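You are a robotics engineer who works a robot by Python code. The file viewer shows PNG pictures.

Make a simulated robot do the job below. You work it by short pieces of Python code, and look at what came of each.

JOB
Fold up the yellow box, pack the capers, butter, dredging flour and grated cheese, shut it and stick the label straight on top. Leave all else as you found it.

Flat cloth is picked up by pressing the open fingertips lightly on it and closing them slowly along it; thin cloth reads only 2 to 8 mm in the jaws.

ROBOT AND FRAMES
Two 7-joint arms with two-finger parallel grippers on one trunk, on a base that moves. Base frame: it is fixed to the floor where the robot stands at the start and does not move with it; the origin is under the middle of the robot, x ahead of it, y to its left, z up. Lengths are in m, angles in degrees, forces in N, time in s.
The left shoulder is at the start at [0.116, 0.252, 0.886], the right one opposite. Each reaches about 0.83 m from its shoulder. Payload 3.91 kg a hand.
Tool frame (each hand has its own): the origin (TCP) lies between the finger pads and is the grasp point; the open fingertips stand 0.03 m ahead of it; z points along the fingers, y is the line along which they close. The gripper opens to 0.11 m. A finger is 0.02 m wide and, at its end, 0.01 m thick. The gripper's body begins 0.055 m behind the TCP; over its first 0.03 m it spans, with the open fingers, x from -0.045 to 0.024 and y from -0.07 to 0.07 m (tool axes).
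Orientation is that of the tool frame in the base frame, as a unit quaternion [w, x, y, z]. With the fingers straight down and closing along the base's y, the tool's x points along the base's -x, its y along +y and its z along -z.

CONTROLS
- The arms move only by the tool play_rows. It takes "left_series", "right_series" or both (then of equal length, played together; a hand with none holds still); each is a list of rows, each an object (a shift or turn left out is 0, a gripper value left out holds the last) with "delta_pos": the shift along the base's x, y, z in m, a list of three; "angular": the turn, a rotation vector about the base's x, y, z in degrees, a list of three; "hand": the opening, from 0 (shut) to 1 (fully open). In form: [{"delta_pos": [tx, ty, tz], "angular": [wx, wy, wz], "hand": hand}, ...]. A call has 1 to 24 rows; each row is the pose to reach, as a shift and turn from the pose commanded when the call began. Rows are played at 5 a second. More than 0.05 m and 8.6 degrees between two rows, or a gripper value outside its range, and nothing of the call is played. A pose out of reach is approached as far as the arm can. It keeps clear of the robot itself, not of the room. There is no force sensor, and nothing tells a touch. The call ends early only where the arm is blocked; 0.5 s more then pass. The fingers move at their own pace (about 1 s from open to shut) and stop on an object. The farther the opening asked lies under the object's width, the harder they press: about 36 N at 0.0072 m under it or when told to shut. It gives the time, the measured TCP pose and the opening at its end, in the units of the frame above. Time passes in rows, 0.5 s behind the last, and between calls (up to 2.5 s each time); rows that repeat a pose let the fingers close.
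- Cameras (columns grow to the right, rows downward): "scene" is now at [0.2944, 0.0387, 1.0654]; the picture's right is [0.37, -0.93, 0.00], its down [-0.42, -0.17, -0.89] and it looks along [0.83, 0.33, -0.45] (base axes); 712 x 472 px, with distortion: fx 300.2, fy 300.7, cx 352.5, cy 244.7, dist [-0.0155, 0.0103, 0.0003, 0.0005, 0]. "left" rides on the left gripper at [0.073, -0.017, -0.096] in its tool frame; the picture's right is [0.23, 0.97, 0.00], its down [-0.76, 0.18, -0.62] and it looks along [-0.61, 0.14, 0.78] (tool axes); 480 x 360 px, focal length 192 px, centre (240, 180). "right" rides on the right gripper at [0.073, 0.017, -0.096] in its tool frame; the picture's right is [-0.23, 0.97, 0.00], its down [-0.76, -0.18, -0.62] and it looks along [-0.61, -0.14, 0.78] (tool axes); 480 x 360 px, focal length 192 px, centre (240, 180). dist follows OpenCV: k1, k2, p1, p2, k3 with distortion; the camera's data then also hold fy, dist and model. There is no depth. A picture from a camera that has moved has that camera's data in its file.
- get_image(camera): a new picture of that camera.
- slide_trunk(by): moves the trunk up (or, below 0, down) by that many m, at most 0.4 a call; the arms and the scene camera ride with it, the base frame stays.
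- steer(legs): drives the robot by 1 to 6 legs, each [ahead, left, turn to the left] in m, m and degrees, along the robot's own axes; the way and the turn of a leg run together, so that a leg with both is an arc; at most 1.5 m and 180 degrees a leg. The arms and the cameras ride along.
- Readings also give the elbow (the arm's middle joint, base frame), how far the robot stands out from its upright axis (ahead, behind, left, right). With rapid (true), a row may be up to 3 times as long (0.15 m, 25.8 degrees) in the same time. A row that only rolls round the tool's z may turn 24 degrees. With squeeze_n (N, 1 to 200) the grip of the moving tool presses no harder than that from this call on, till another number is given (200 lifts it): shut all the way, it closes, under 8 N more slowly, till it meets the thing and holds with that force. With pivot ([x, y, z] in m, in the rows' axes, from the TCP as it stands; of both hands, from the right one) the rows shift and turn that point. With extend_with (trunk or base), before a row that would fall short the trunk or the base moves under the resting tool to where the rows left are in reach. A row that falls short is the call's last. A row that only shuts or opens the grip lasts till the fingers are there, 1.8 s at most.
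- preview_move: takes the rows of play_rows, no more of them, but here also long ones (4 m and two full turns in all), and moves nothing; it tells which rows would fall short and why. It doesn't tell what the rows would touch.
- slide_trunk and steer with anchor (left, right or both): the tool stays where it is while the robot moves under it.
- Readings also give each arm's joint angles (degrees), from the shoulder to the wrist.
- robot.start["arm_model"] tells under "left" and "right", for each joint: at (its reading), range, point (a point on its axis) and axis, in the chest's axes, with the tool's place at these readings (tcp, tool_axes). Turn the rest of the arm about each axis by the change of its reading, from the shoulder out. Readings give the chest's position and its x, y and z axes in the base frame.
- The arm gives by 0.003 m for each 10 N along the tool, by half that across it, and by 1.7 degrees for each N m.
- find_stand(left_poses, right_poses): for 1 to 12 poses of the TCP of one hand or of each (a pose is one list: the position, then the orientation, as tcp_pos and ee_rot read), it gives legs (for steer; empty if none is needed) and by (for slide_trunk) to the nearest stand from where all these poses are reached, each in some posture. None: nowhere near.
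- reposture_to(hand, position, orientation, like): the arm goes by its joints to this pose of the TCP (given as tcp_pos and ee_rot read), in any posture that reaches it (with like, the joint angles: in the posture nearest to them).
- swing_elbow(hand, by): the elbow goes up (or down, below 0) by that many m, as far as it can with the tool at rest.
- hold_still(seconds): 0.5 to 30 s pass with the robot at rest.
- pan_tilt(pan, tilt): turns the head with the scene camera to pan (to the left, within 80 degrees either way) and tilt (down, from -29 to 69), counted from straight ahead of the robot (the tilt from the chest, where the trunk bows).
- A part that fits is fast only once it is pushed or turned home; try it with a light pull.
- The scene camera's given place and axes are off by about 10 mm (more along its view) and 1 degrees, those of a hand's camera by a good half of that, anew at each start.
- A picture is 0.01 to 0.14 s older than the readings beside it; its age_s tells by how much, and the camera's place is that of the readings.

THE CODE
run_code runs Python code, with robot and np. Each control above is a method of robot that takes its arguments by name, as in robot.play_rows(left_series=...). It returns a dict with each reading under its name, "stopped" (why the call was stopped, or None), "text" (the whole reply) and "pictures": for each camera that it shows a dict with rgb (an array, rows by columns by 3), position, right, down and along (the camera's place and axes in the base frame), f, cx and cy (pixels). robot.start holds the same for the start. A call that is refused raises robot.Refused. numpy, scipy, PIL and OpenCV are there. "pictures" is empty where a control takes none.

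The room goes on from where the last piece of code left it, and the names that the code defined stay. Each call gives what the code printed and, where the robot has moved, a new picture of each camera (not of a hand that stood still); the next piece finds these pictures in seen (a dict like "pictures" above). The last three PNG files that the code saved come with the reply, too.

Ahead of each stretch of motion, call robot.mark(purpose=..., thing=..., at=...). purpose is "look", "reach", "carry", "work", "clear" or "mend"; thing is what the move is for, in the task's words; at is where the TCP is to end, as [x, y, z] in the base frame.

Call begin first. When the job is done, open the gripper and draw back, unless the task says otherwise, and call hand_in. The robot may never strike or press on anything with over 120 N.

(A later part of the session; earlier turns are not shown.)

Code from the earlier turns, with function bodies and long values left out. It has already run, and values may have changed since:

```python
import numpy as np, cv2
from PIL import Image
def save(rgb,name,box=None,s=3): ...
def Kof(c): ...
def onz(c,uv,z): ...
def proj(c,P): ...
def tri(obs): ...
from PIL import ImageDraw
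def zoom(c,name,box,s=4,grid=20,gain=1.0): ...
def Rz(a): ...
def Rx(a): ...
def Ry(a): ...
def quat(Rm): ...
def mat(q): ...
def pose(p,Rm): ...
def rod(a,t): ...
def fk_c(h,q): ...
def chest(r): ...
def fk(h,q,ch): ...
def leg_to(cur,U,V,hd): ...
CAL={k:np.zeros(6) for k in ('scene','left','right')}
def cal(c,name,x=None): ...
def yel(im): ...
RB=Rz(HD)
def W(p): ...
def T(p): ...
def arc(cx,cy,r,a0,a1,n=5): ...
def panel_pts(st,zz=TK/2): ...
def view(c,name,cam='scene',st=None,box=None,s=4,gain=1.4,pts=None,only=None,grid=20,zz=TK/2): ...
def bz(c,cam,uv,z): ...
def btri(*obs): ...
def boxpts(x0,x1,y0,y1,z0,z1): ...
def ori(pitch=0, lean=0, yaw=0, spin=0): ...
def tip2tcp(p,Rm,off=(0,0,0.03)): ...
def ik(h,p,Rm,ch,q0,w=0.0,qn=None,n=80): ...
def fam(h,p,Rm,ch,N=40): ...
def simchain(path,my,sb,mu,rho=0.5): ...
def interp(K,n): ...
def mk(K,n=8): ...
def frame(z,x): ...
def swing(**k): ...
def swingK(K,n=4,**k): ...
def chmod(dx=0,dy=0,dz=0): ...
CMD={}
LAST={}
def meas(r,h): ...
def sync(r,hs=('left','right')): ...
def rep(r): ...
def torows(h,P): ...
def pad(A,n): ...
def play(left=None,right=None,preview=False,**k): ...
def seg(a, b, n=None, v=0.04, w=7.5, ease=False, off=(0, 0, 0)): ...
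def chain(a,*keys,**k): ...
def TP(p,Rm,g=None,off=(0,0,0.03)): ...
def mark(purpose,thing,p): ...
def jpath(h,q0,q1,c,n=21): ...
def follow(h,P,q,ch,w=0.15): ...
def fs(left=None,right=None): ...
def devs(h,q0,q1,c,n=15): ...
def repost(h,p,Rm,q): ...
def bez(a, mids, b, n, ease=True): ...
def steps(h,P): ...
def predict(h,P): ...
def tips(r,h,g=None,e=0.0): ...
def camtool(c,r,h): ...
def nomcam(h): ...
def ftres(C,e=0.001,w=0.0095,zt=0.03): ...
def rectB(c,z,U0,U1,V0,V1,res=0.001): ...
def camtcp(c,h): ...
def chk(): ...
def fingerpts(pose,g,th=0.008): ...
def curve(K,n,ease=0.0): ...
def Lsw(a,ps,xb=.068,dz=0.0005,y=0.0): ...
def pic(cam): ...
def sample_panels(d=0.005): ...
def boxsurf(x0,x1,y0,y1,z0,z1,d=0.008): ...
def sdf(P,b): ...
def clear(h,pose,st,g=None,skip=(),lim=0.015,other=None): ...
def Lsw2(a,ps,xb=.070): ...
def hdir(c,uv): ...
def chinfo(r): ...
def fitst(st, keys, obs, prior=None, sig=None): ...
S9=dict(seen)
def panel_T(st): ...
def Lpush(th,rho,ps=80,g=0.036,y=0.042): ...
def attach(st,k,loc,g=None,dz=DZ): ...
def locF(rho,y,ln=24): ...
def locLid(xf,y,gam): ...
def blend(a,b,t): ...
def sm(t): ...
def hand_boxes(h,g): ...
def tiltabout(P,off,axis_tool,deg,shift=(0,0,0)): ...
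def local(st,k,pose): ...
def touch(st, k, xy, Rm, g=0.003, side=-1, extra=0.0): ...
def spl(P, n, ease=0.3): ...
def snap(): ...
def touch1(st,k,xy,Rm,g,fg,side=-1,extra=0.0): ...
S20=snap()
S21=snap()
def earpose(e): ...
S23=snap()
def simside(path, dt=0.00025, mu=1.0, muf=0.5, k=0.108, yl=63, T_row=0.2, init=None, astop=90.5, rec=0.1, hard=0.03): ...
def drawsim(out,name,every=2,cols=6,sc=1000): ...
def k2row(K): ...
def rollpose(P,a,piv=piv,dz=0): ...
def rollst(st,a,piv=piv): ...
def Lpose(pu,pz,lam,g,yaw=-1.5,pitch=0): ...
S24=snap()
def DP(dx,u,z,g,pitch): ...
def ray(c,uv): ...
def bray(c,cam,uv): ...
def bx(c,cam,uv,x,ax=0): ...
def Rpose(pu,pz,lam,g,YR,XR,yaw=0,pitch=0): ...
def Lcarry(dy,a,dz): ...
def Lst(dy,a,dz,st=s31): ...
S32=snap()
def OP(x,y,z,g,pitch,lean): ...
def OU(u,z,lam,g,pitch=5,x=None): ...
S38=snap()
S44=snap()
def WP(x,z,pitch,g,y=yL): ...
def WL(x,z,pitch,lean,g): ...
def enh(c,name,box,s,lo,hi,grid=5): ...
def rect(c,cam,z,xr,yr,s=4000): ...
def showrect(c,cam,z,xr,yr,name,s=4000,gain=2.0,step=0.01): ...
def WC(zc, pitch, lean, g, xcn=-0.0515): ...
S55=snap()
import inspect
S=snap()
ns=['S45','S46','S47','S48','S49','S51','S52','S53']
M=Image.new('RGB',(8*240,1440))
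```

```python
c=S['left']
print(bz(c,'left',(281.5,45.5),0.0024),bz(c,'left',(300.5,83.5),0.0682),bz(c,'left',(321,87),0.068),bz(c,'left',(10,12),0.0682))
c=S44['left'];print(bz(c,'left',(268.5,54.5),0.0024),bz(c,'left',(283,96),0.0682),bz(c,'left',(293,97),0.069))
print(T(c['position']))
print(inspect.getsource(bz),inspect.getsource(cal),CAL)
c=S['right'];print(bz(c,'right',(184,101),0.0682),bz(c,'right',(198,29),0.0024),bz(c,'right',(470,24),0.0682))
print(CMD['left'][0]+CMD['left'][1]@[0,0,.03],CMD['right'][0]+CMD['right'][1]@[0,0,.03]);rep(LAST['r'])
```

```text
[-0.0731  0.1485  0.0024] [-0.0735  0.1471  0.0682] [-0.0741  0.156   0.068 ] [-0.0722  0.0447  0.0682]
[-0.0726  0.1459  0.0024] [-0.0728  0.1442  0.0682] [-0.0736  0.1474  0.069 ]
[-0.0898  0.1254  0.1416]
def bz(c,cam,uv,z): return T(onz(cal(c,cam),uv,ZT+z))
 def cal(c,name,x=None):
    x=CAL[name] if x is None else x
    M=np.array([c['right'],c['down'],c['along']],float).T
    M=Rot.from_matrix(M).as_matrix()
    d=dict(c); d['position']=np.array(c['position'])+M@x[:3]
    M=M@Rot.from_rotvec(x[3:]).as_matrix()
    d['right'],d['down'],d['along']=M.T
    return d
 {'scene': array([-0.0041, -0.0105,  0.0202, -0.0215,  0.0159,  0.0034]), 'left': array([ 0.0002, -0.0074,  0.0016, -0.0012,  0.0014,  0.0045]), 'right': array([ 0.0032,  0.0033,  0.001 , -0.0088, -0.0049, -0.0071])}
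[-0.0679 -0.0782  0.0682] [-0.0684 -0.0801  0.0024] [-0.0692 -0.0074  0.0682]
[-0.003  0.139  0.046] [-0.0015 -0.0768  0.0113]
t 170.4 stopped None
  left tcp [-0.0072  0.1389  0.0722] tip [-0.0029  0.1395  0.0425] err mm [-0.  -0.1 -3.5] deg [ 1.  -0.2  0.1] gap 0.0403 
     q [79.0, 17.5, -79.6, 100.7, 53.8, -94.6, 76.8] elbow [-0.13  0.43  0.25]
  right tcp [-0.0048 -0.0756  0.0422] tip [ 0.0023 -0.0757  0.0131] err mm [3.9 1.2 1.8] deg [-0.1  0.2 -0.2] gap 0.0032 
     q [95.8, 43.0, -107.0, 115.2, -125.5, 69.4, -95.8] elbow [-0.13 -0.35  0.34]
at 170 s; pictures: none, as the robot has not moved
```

```python
def LW(z,g,y=0.147,lean=-1,x=-0.004,pitch=8,yaw=1):
    Rm=ori(pitch,lean,yaw,0);yy=y-(z-0.045)*np.tan(np.radians(-lean+1))
    return TP([x,yy,z],Rm,g)
a=(CMD['left'][0],CMD['left'][1],0.04)
PL=spl([a,LW(0.042,0.024,y=0.1425),LW(0.033,0.015,y=0.146),LW(0.026,0.0125)],6)+[LW(0.026,0.0045)]*2
b=(CMD['right'][0],CMD['right'][1],0.0)
PR=seg(b,(b[0]+[0,0,-0.0048],b[1],0.0),4)
print(steps('left',PL),steps('right',PR))
mark('work','left inner wall of the yellow box',PL[-1][0])
r=play(left=PL,right=PR,squeeze_n=200)
S56=snap()
zoom(S56['left'],'a.png',(190,40,310,250),6,gain=2.2)
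```

```text
(np.float64(0.004), np.float64(1.1)) (np.float64(0.001), np.float64(0.0))
t 172.7 stopped None
  left tcp [-0.0098  0.149   0.0526] tip [-0.0056  0.1497  0.0229] err mm [-1.7  1.9 -3.1] deg [ 0.2 -0.1 -0.1] gap 0.0086 
     q [77.1, 18.6, -80.6, 100.2, 51.9, -92.8, 76.8] elbow [-0.13  0.44  0.24]
  right tcp [-0.0048 -0.0768  0.0391] tip [ 0.0025 -0.0767  0.01  ] err mm [4.  0.  3.5] deg [ 0.2  0.  -0.2] gap 0.0023 
     q [95.4, 43.1, -107.1, 114.9, -125.8, 68.7, -96.1] elbow [-0.14 -0.35  0.33]
at 173 s; pictures: scene, left, a.png
```

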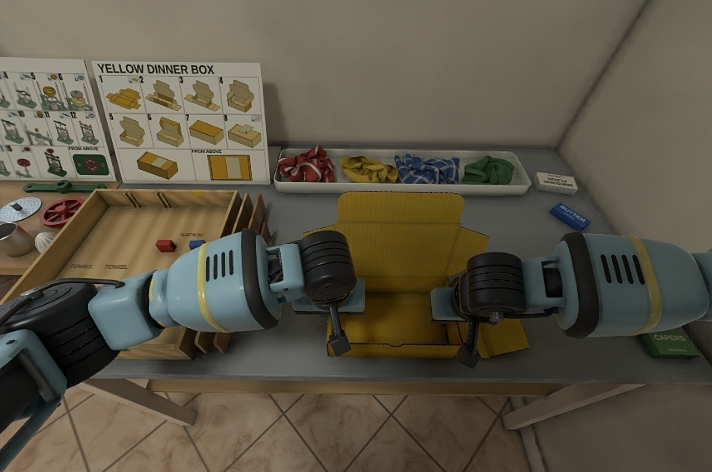

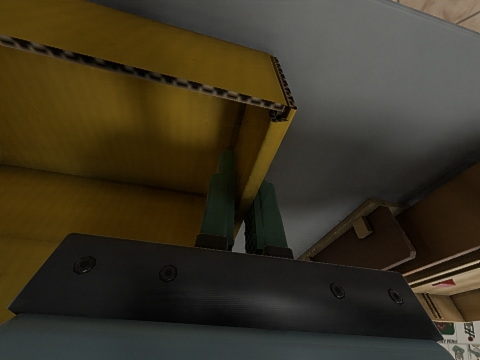

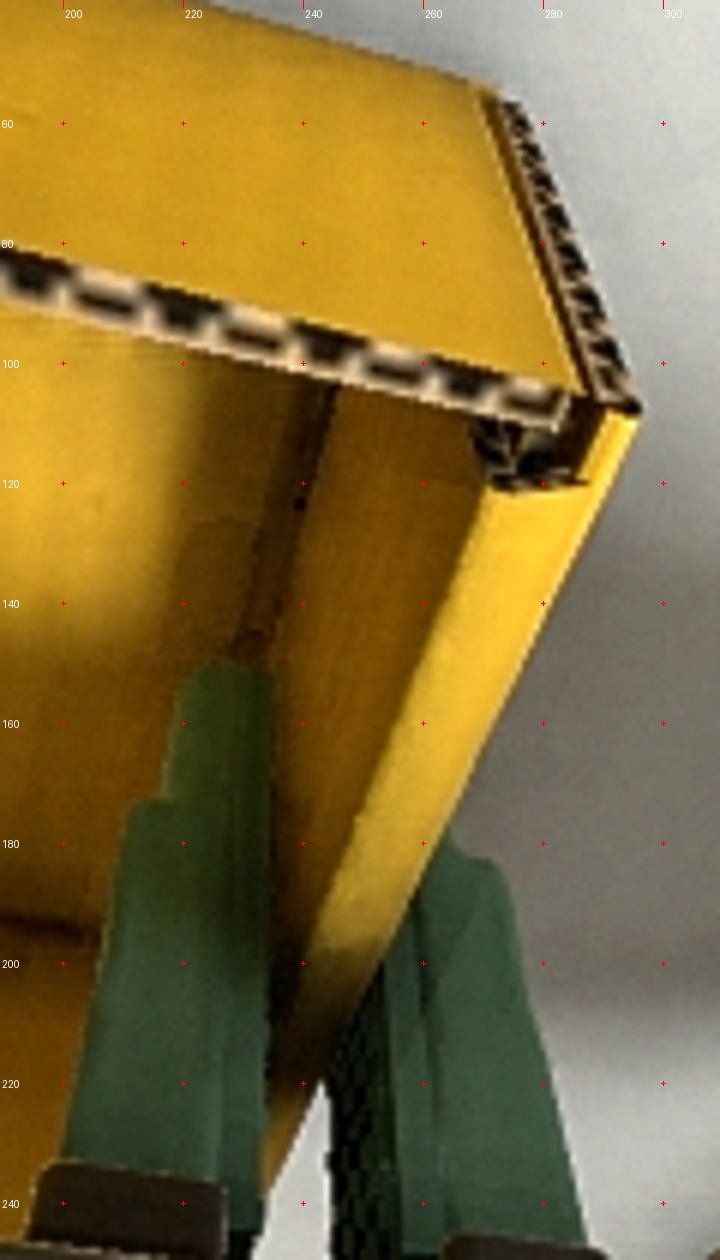

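```python
a=LW(0.026,0.0045)
b=TP([-0.004,0.1486,0.004],ori(8,-1.8,1,0),0.0045)
PL=seg(a,b,8)
mark('work','left inner wall of the yellow box',PL[-1][0])
r=play(left=PL)
print(r['text'][-400:])
S57=snap()
zoom(S57['left'],'a.png',(190,40,310,250),6,gain=2.2)
```

```text
t 174.9 stopped None
  left tcp [-0.0084  0.1481  0.0444] tip [-0.0039  0.1487  0.0147] err mm [-0.2  0.5 10.7] deg [-0.7 -0.7 -0.2] gap 0.0091 
     q [76.3, 18.5, -80.9, 99.3, 50.5, -91.7, 76.2] elbow [-0.14  0.44  0.23]
  right tcp [-0.0048 -0.0766  0.0391] tip [ 0.0024 -0.0766  0.01  ] err mm [3.9 0.2 3.5] deg [ 0.1  0.  -0.3] gap 0.0023 
     q [95.4, 43.0, -107.0, 114.6, -125.7, 68.8, -96.2] elbow [-0.13 -0.35  0.33]
96.2]
right_elbow: [0.7351, -0.2602, 1.1333]
left joints allow a turn about the tool's z of: [260.0, -140.0]
trunk travel left (down, up): [-0.46, 0.055]
robot x, y, heading: [0.2707, 0.0228, 25.0]
stands out: [0.473, 0.28, 0.392, 0.529]
chest position: [0.2896, 0.0362, 1.2103]
chest axes: [[0.8556, 0.4026, -0.3252], [-0.4259, 0.9048, -0.0004], [0.2941, 0.1389, 0.9456]]
head pan, tilt: [0.0, 49.9]
at 175 s; pictures: scene, left, a.png
```

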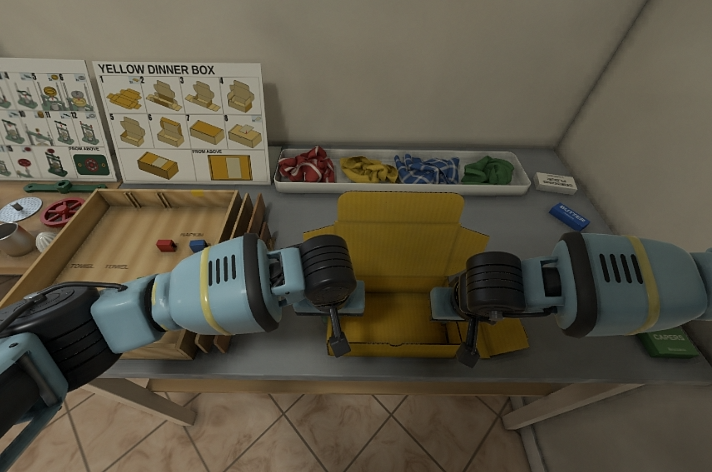

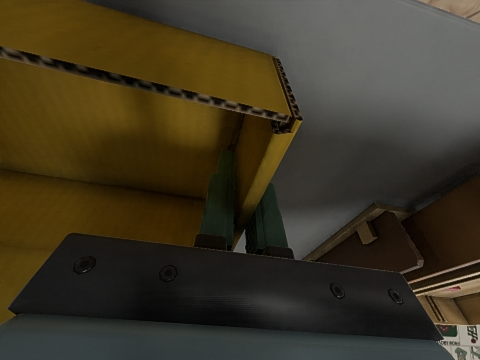

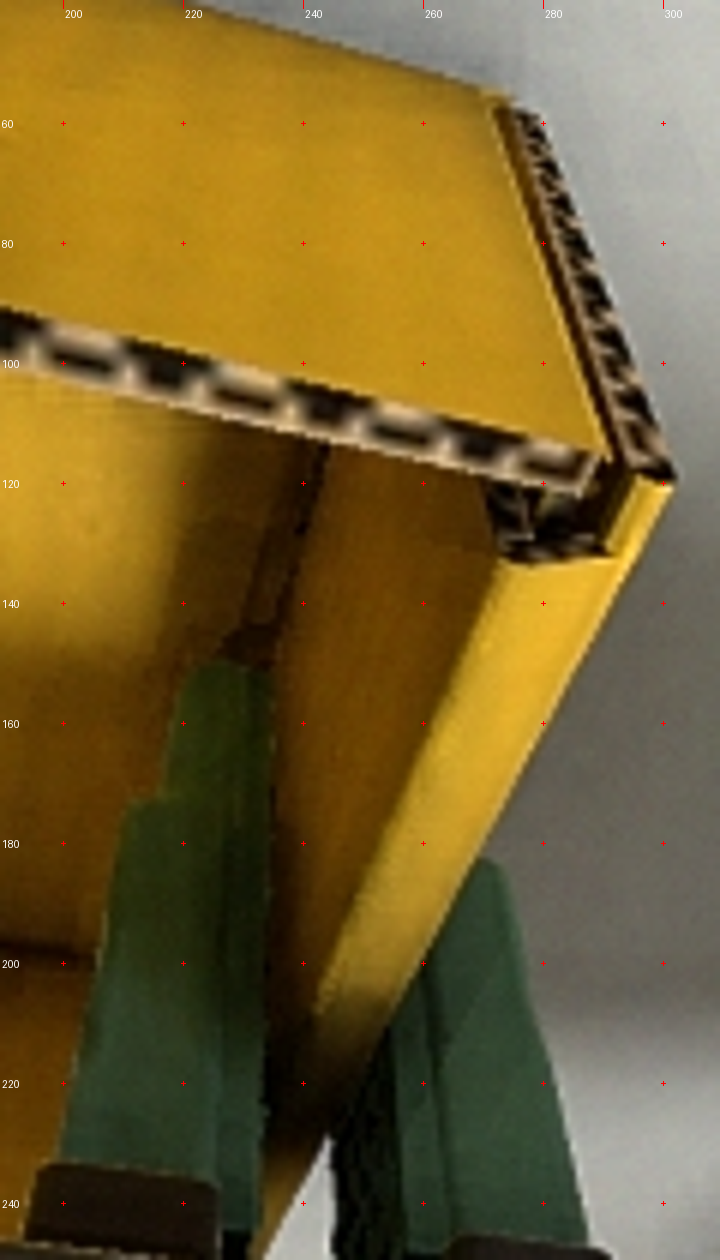

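```python
M=Image.new('RGB',(1800,700))
for i,(n,c0) in enumerate([('S44',(280,104)),('S56',(281,115)),('S57',(285,126))]):
    c=globals()[n]['left'];a=(c['rgb']/255.)**0.6*255*1.3
    im=Image.fromarray(np.clip(a,0,255).astype(np.uint8)).crop((c0[0]-20,c0[1]-20,c0[0]+20,c0[1]+26)).resize((600,690),Image.LANCZOS);ImageDraw.Draw(im).text((5,5),n,fill=(255,255,255))
    M.paste(im,(i*600,0))
M.save('a.png')
M=Image.new('RGB',(1800,900))
for i,n in enumerate(['S44','S56','S57']):
    c=globals()[n]['left'];a=(c['rgb']/255.)**0.8*255*3.5
    im=Image.fromarray(np.clip(a,0,255).astype(np.uint8)).crop((218,92,258,152)).resize((600,900),Image.LANCZOS);ImageDraw.Draw(im).text((5,5),n,fill=(255,255,255))
    M.paste(im,(i*600,0))
M.save('b.png')
```

```text
at 175 s; pictures: a.png, b.png
```

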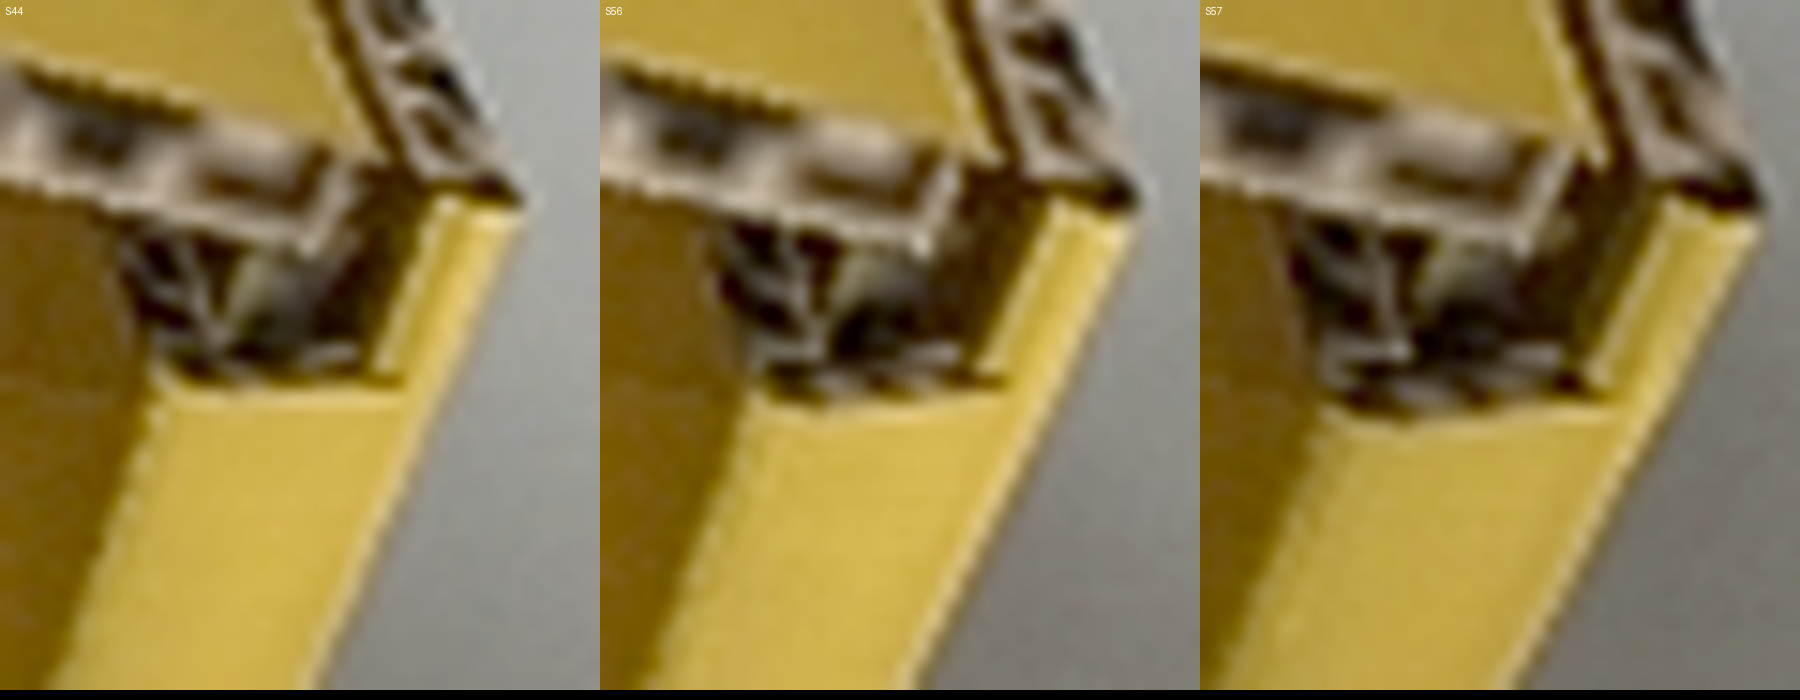

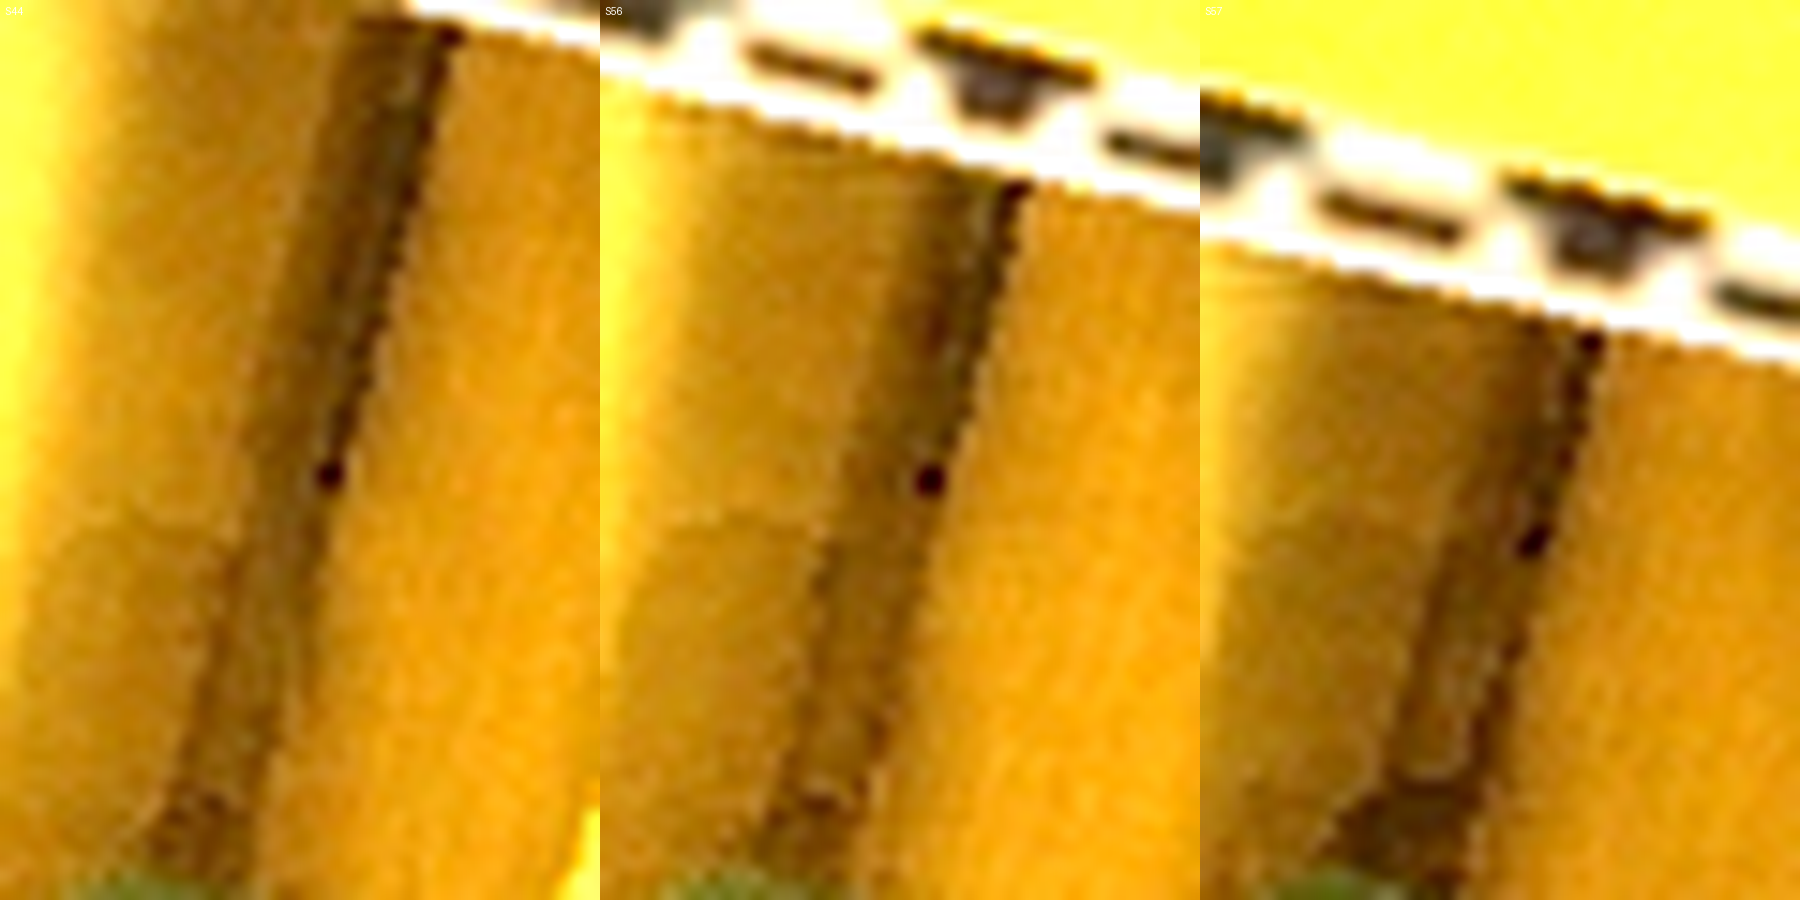

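```python
def big(c,box,s,g=0.6,k=1.4):
    a=(c['rgb']/255.)**g*255*k
    return Image.fromarray(np.clip(a,0,255).astype(np.uint8)).crop(box).resize((int((box[2]-box[0])*s),int((box[3]-box[1])*s)),Image.LANCZOS)
M=Image.new('RGB',(1900,900))
M.paste(big(S57['right'],(0,165,130,245),9),(0,0))
M.paste(big(S55['left'],(185,62,225,152),10),(1200,0))
M.save('a.png')
# all hand pictures, small, to find near views of tabs and slots
for cam,f in (('left','b.png'),('right','c.png')):
    ns=[n for n in ['S%d'%i for i in range(8,44)] if cam in globals()[n]]
    M=Image.new('RGB',(320*6,240*6))
    for i,n in enumerate(ns):
        im=Image.fromarray(np.clip(globals()[n][cam]['rgb']*1.4,0,255).astype(np.uint8)).resize((320,240));ImageDraw.Draw(im).text((5,5),n,fill=(255,255,255));M.paste(im,((i%6)*320,(i//6)*240))
    M.save(f)
```

```text
at 175 s; pictures: a.png, b.png, c.png
```

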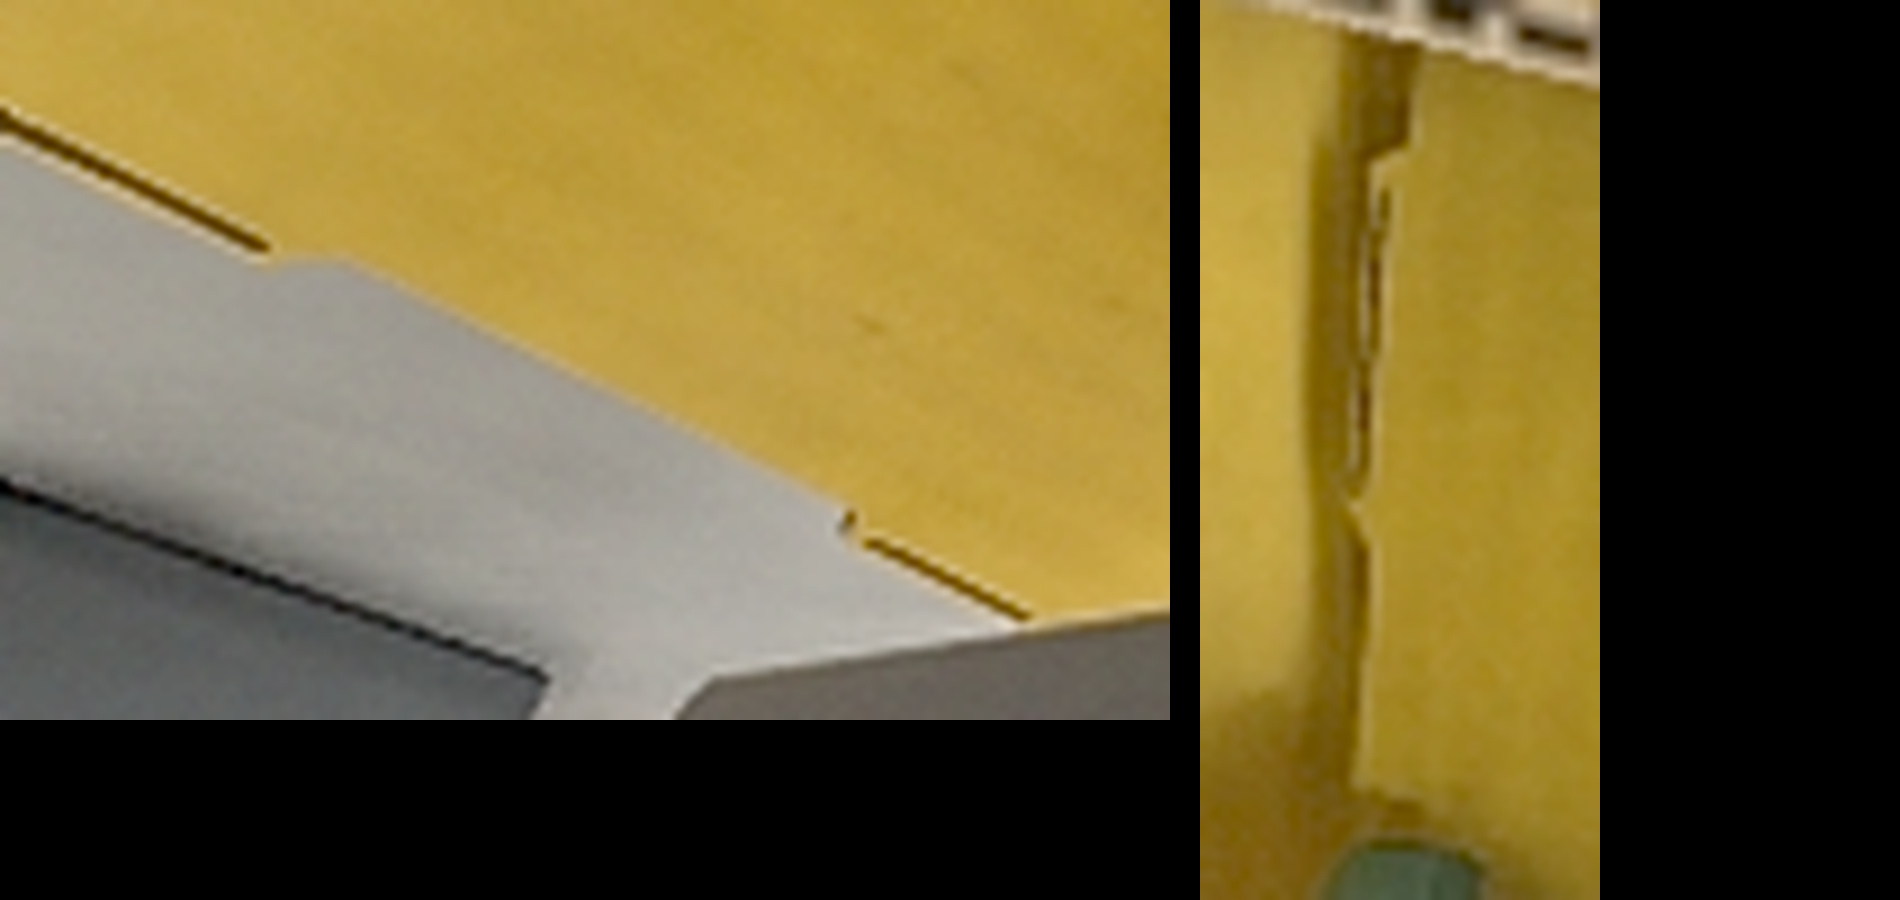

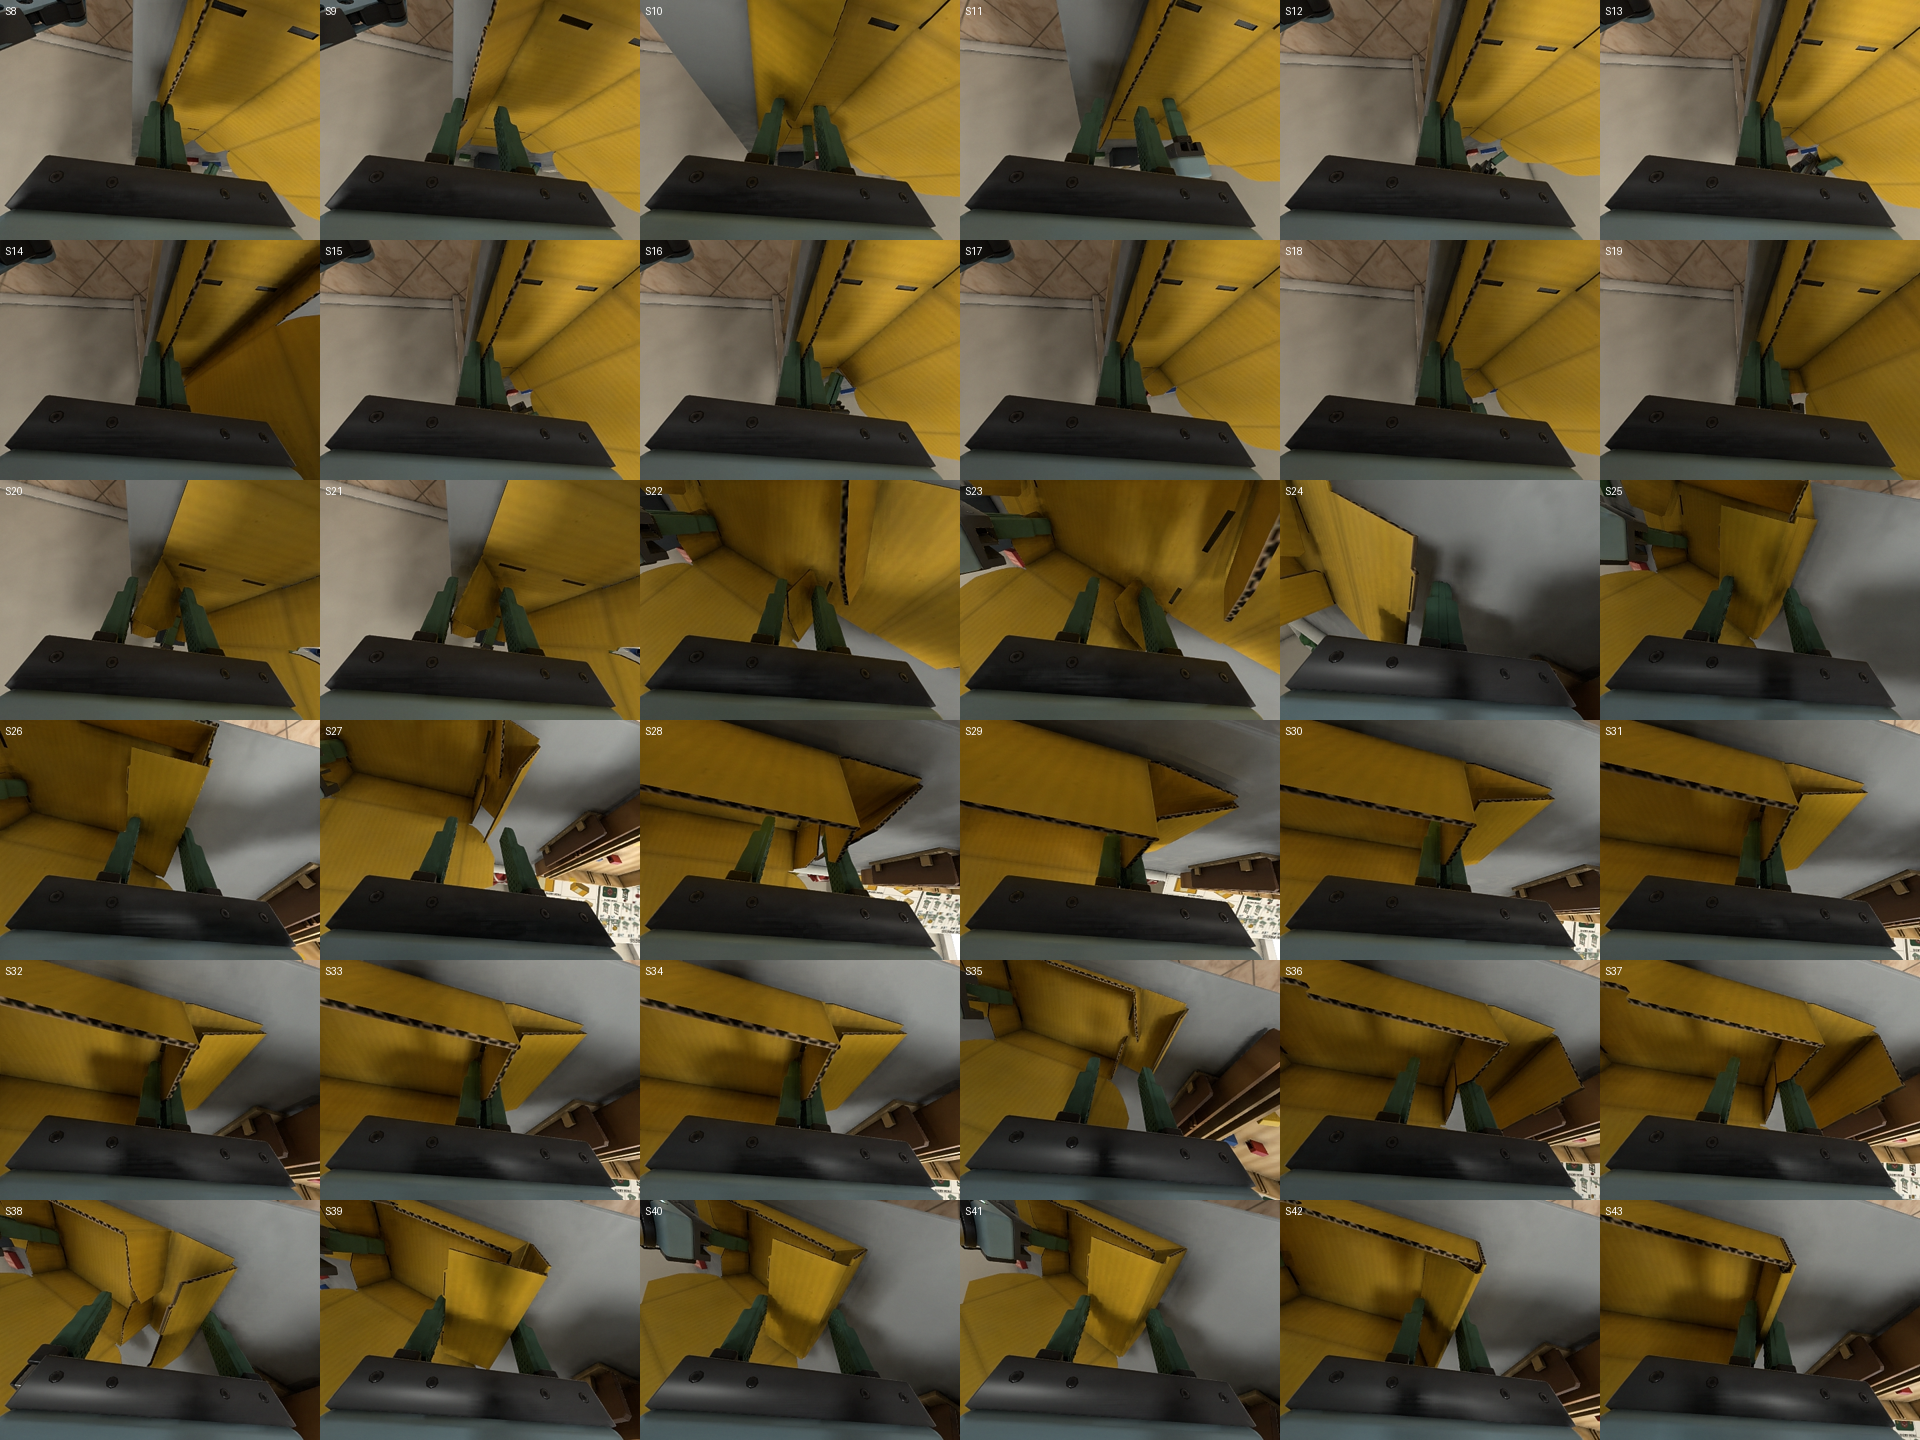

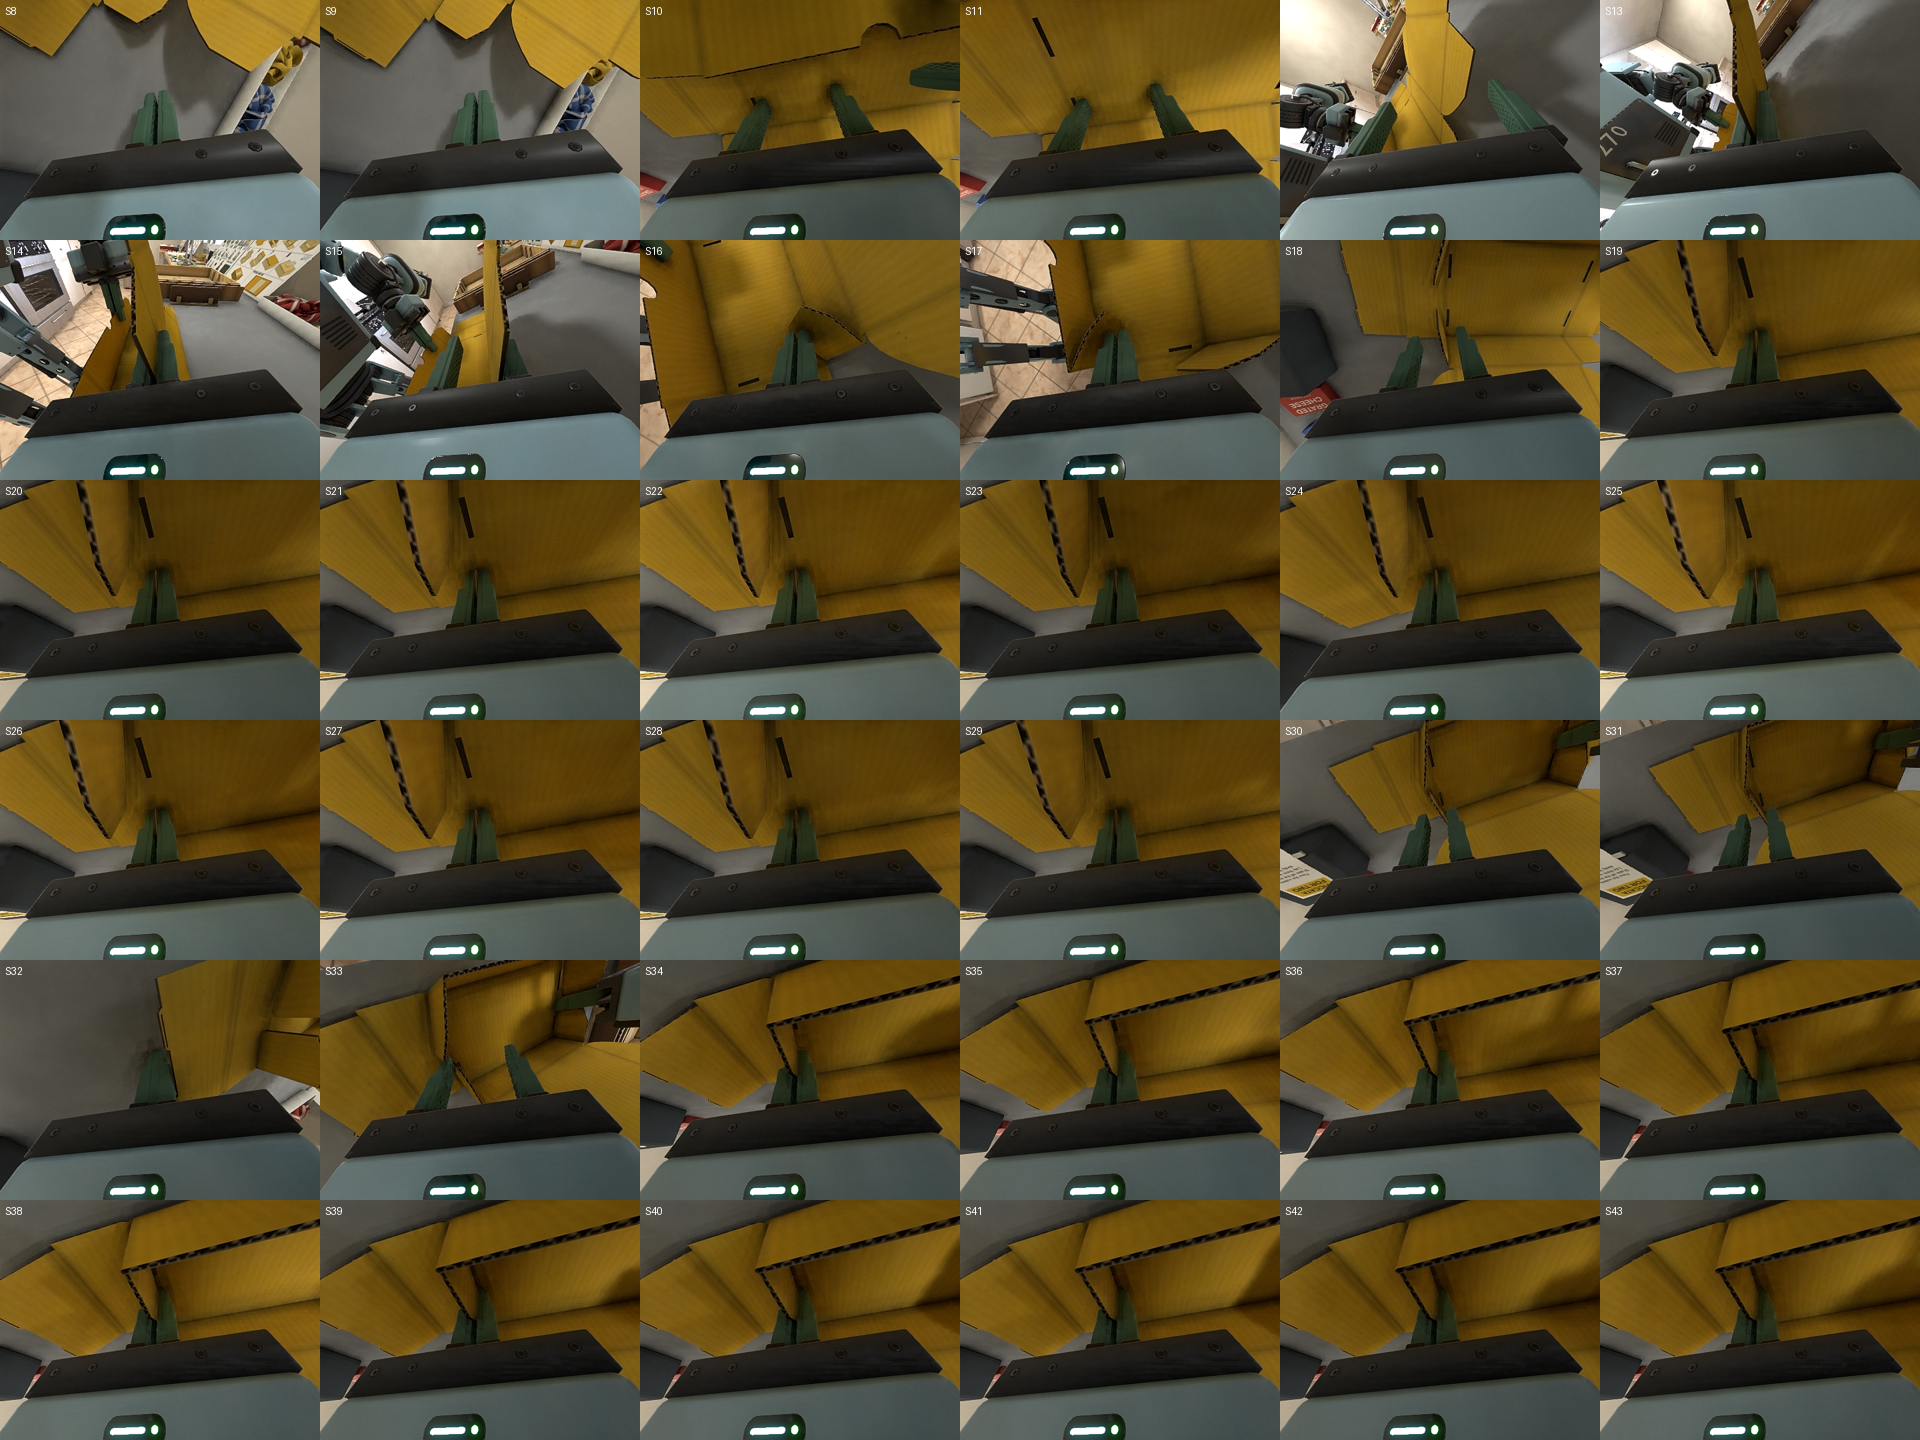

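```python
M=Image.new('RGB',(1920,1100))
M.paste(big(S32['right'],(225,60,265,150),12),(0,0))
M.paste(big(S24['left'],(185,125,225,215),12),(480,0))
M.paste(big(S38['left'],(215,135,275,255),9),(960,0))
M.paste(big(S20['right'],(200,15,240,100),10,k=1.8),(1510,0))
M.save('a.png')
M=Image.new('RGB',(1920,1000))
M.paste(big(S23['left'],(345,30,425,125),10,k=1.8),(0,0))
M.paste(big(S9['left'],(345,10,425,55),12,k=1.3),(810,0))
M.paste(big(S21['left'],(295,115,415,170),9,k=1.6),(810,550))
M.save('b.png')
```

```text
at 175 s; pictures: a.png, b.png
```

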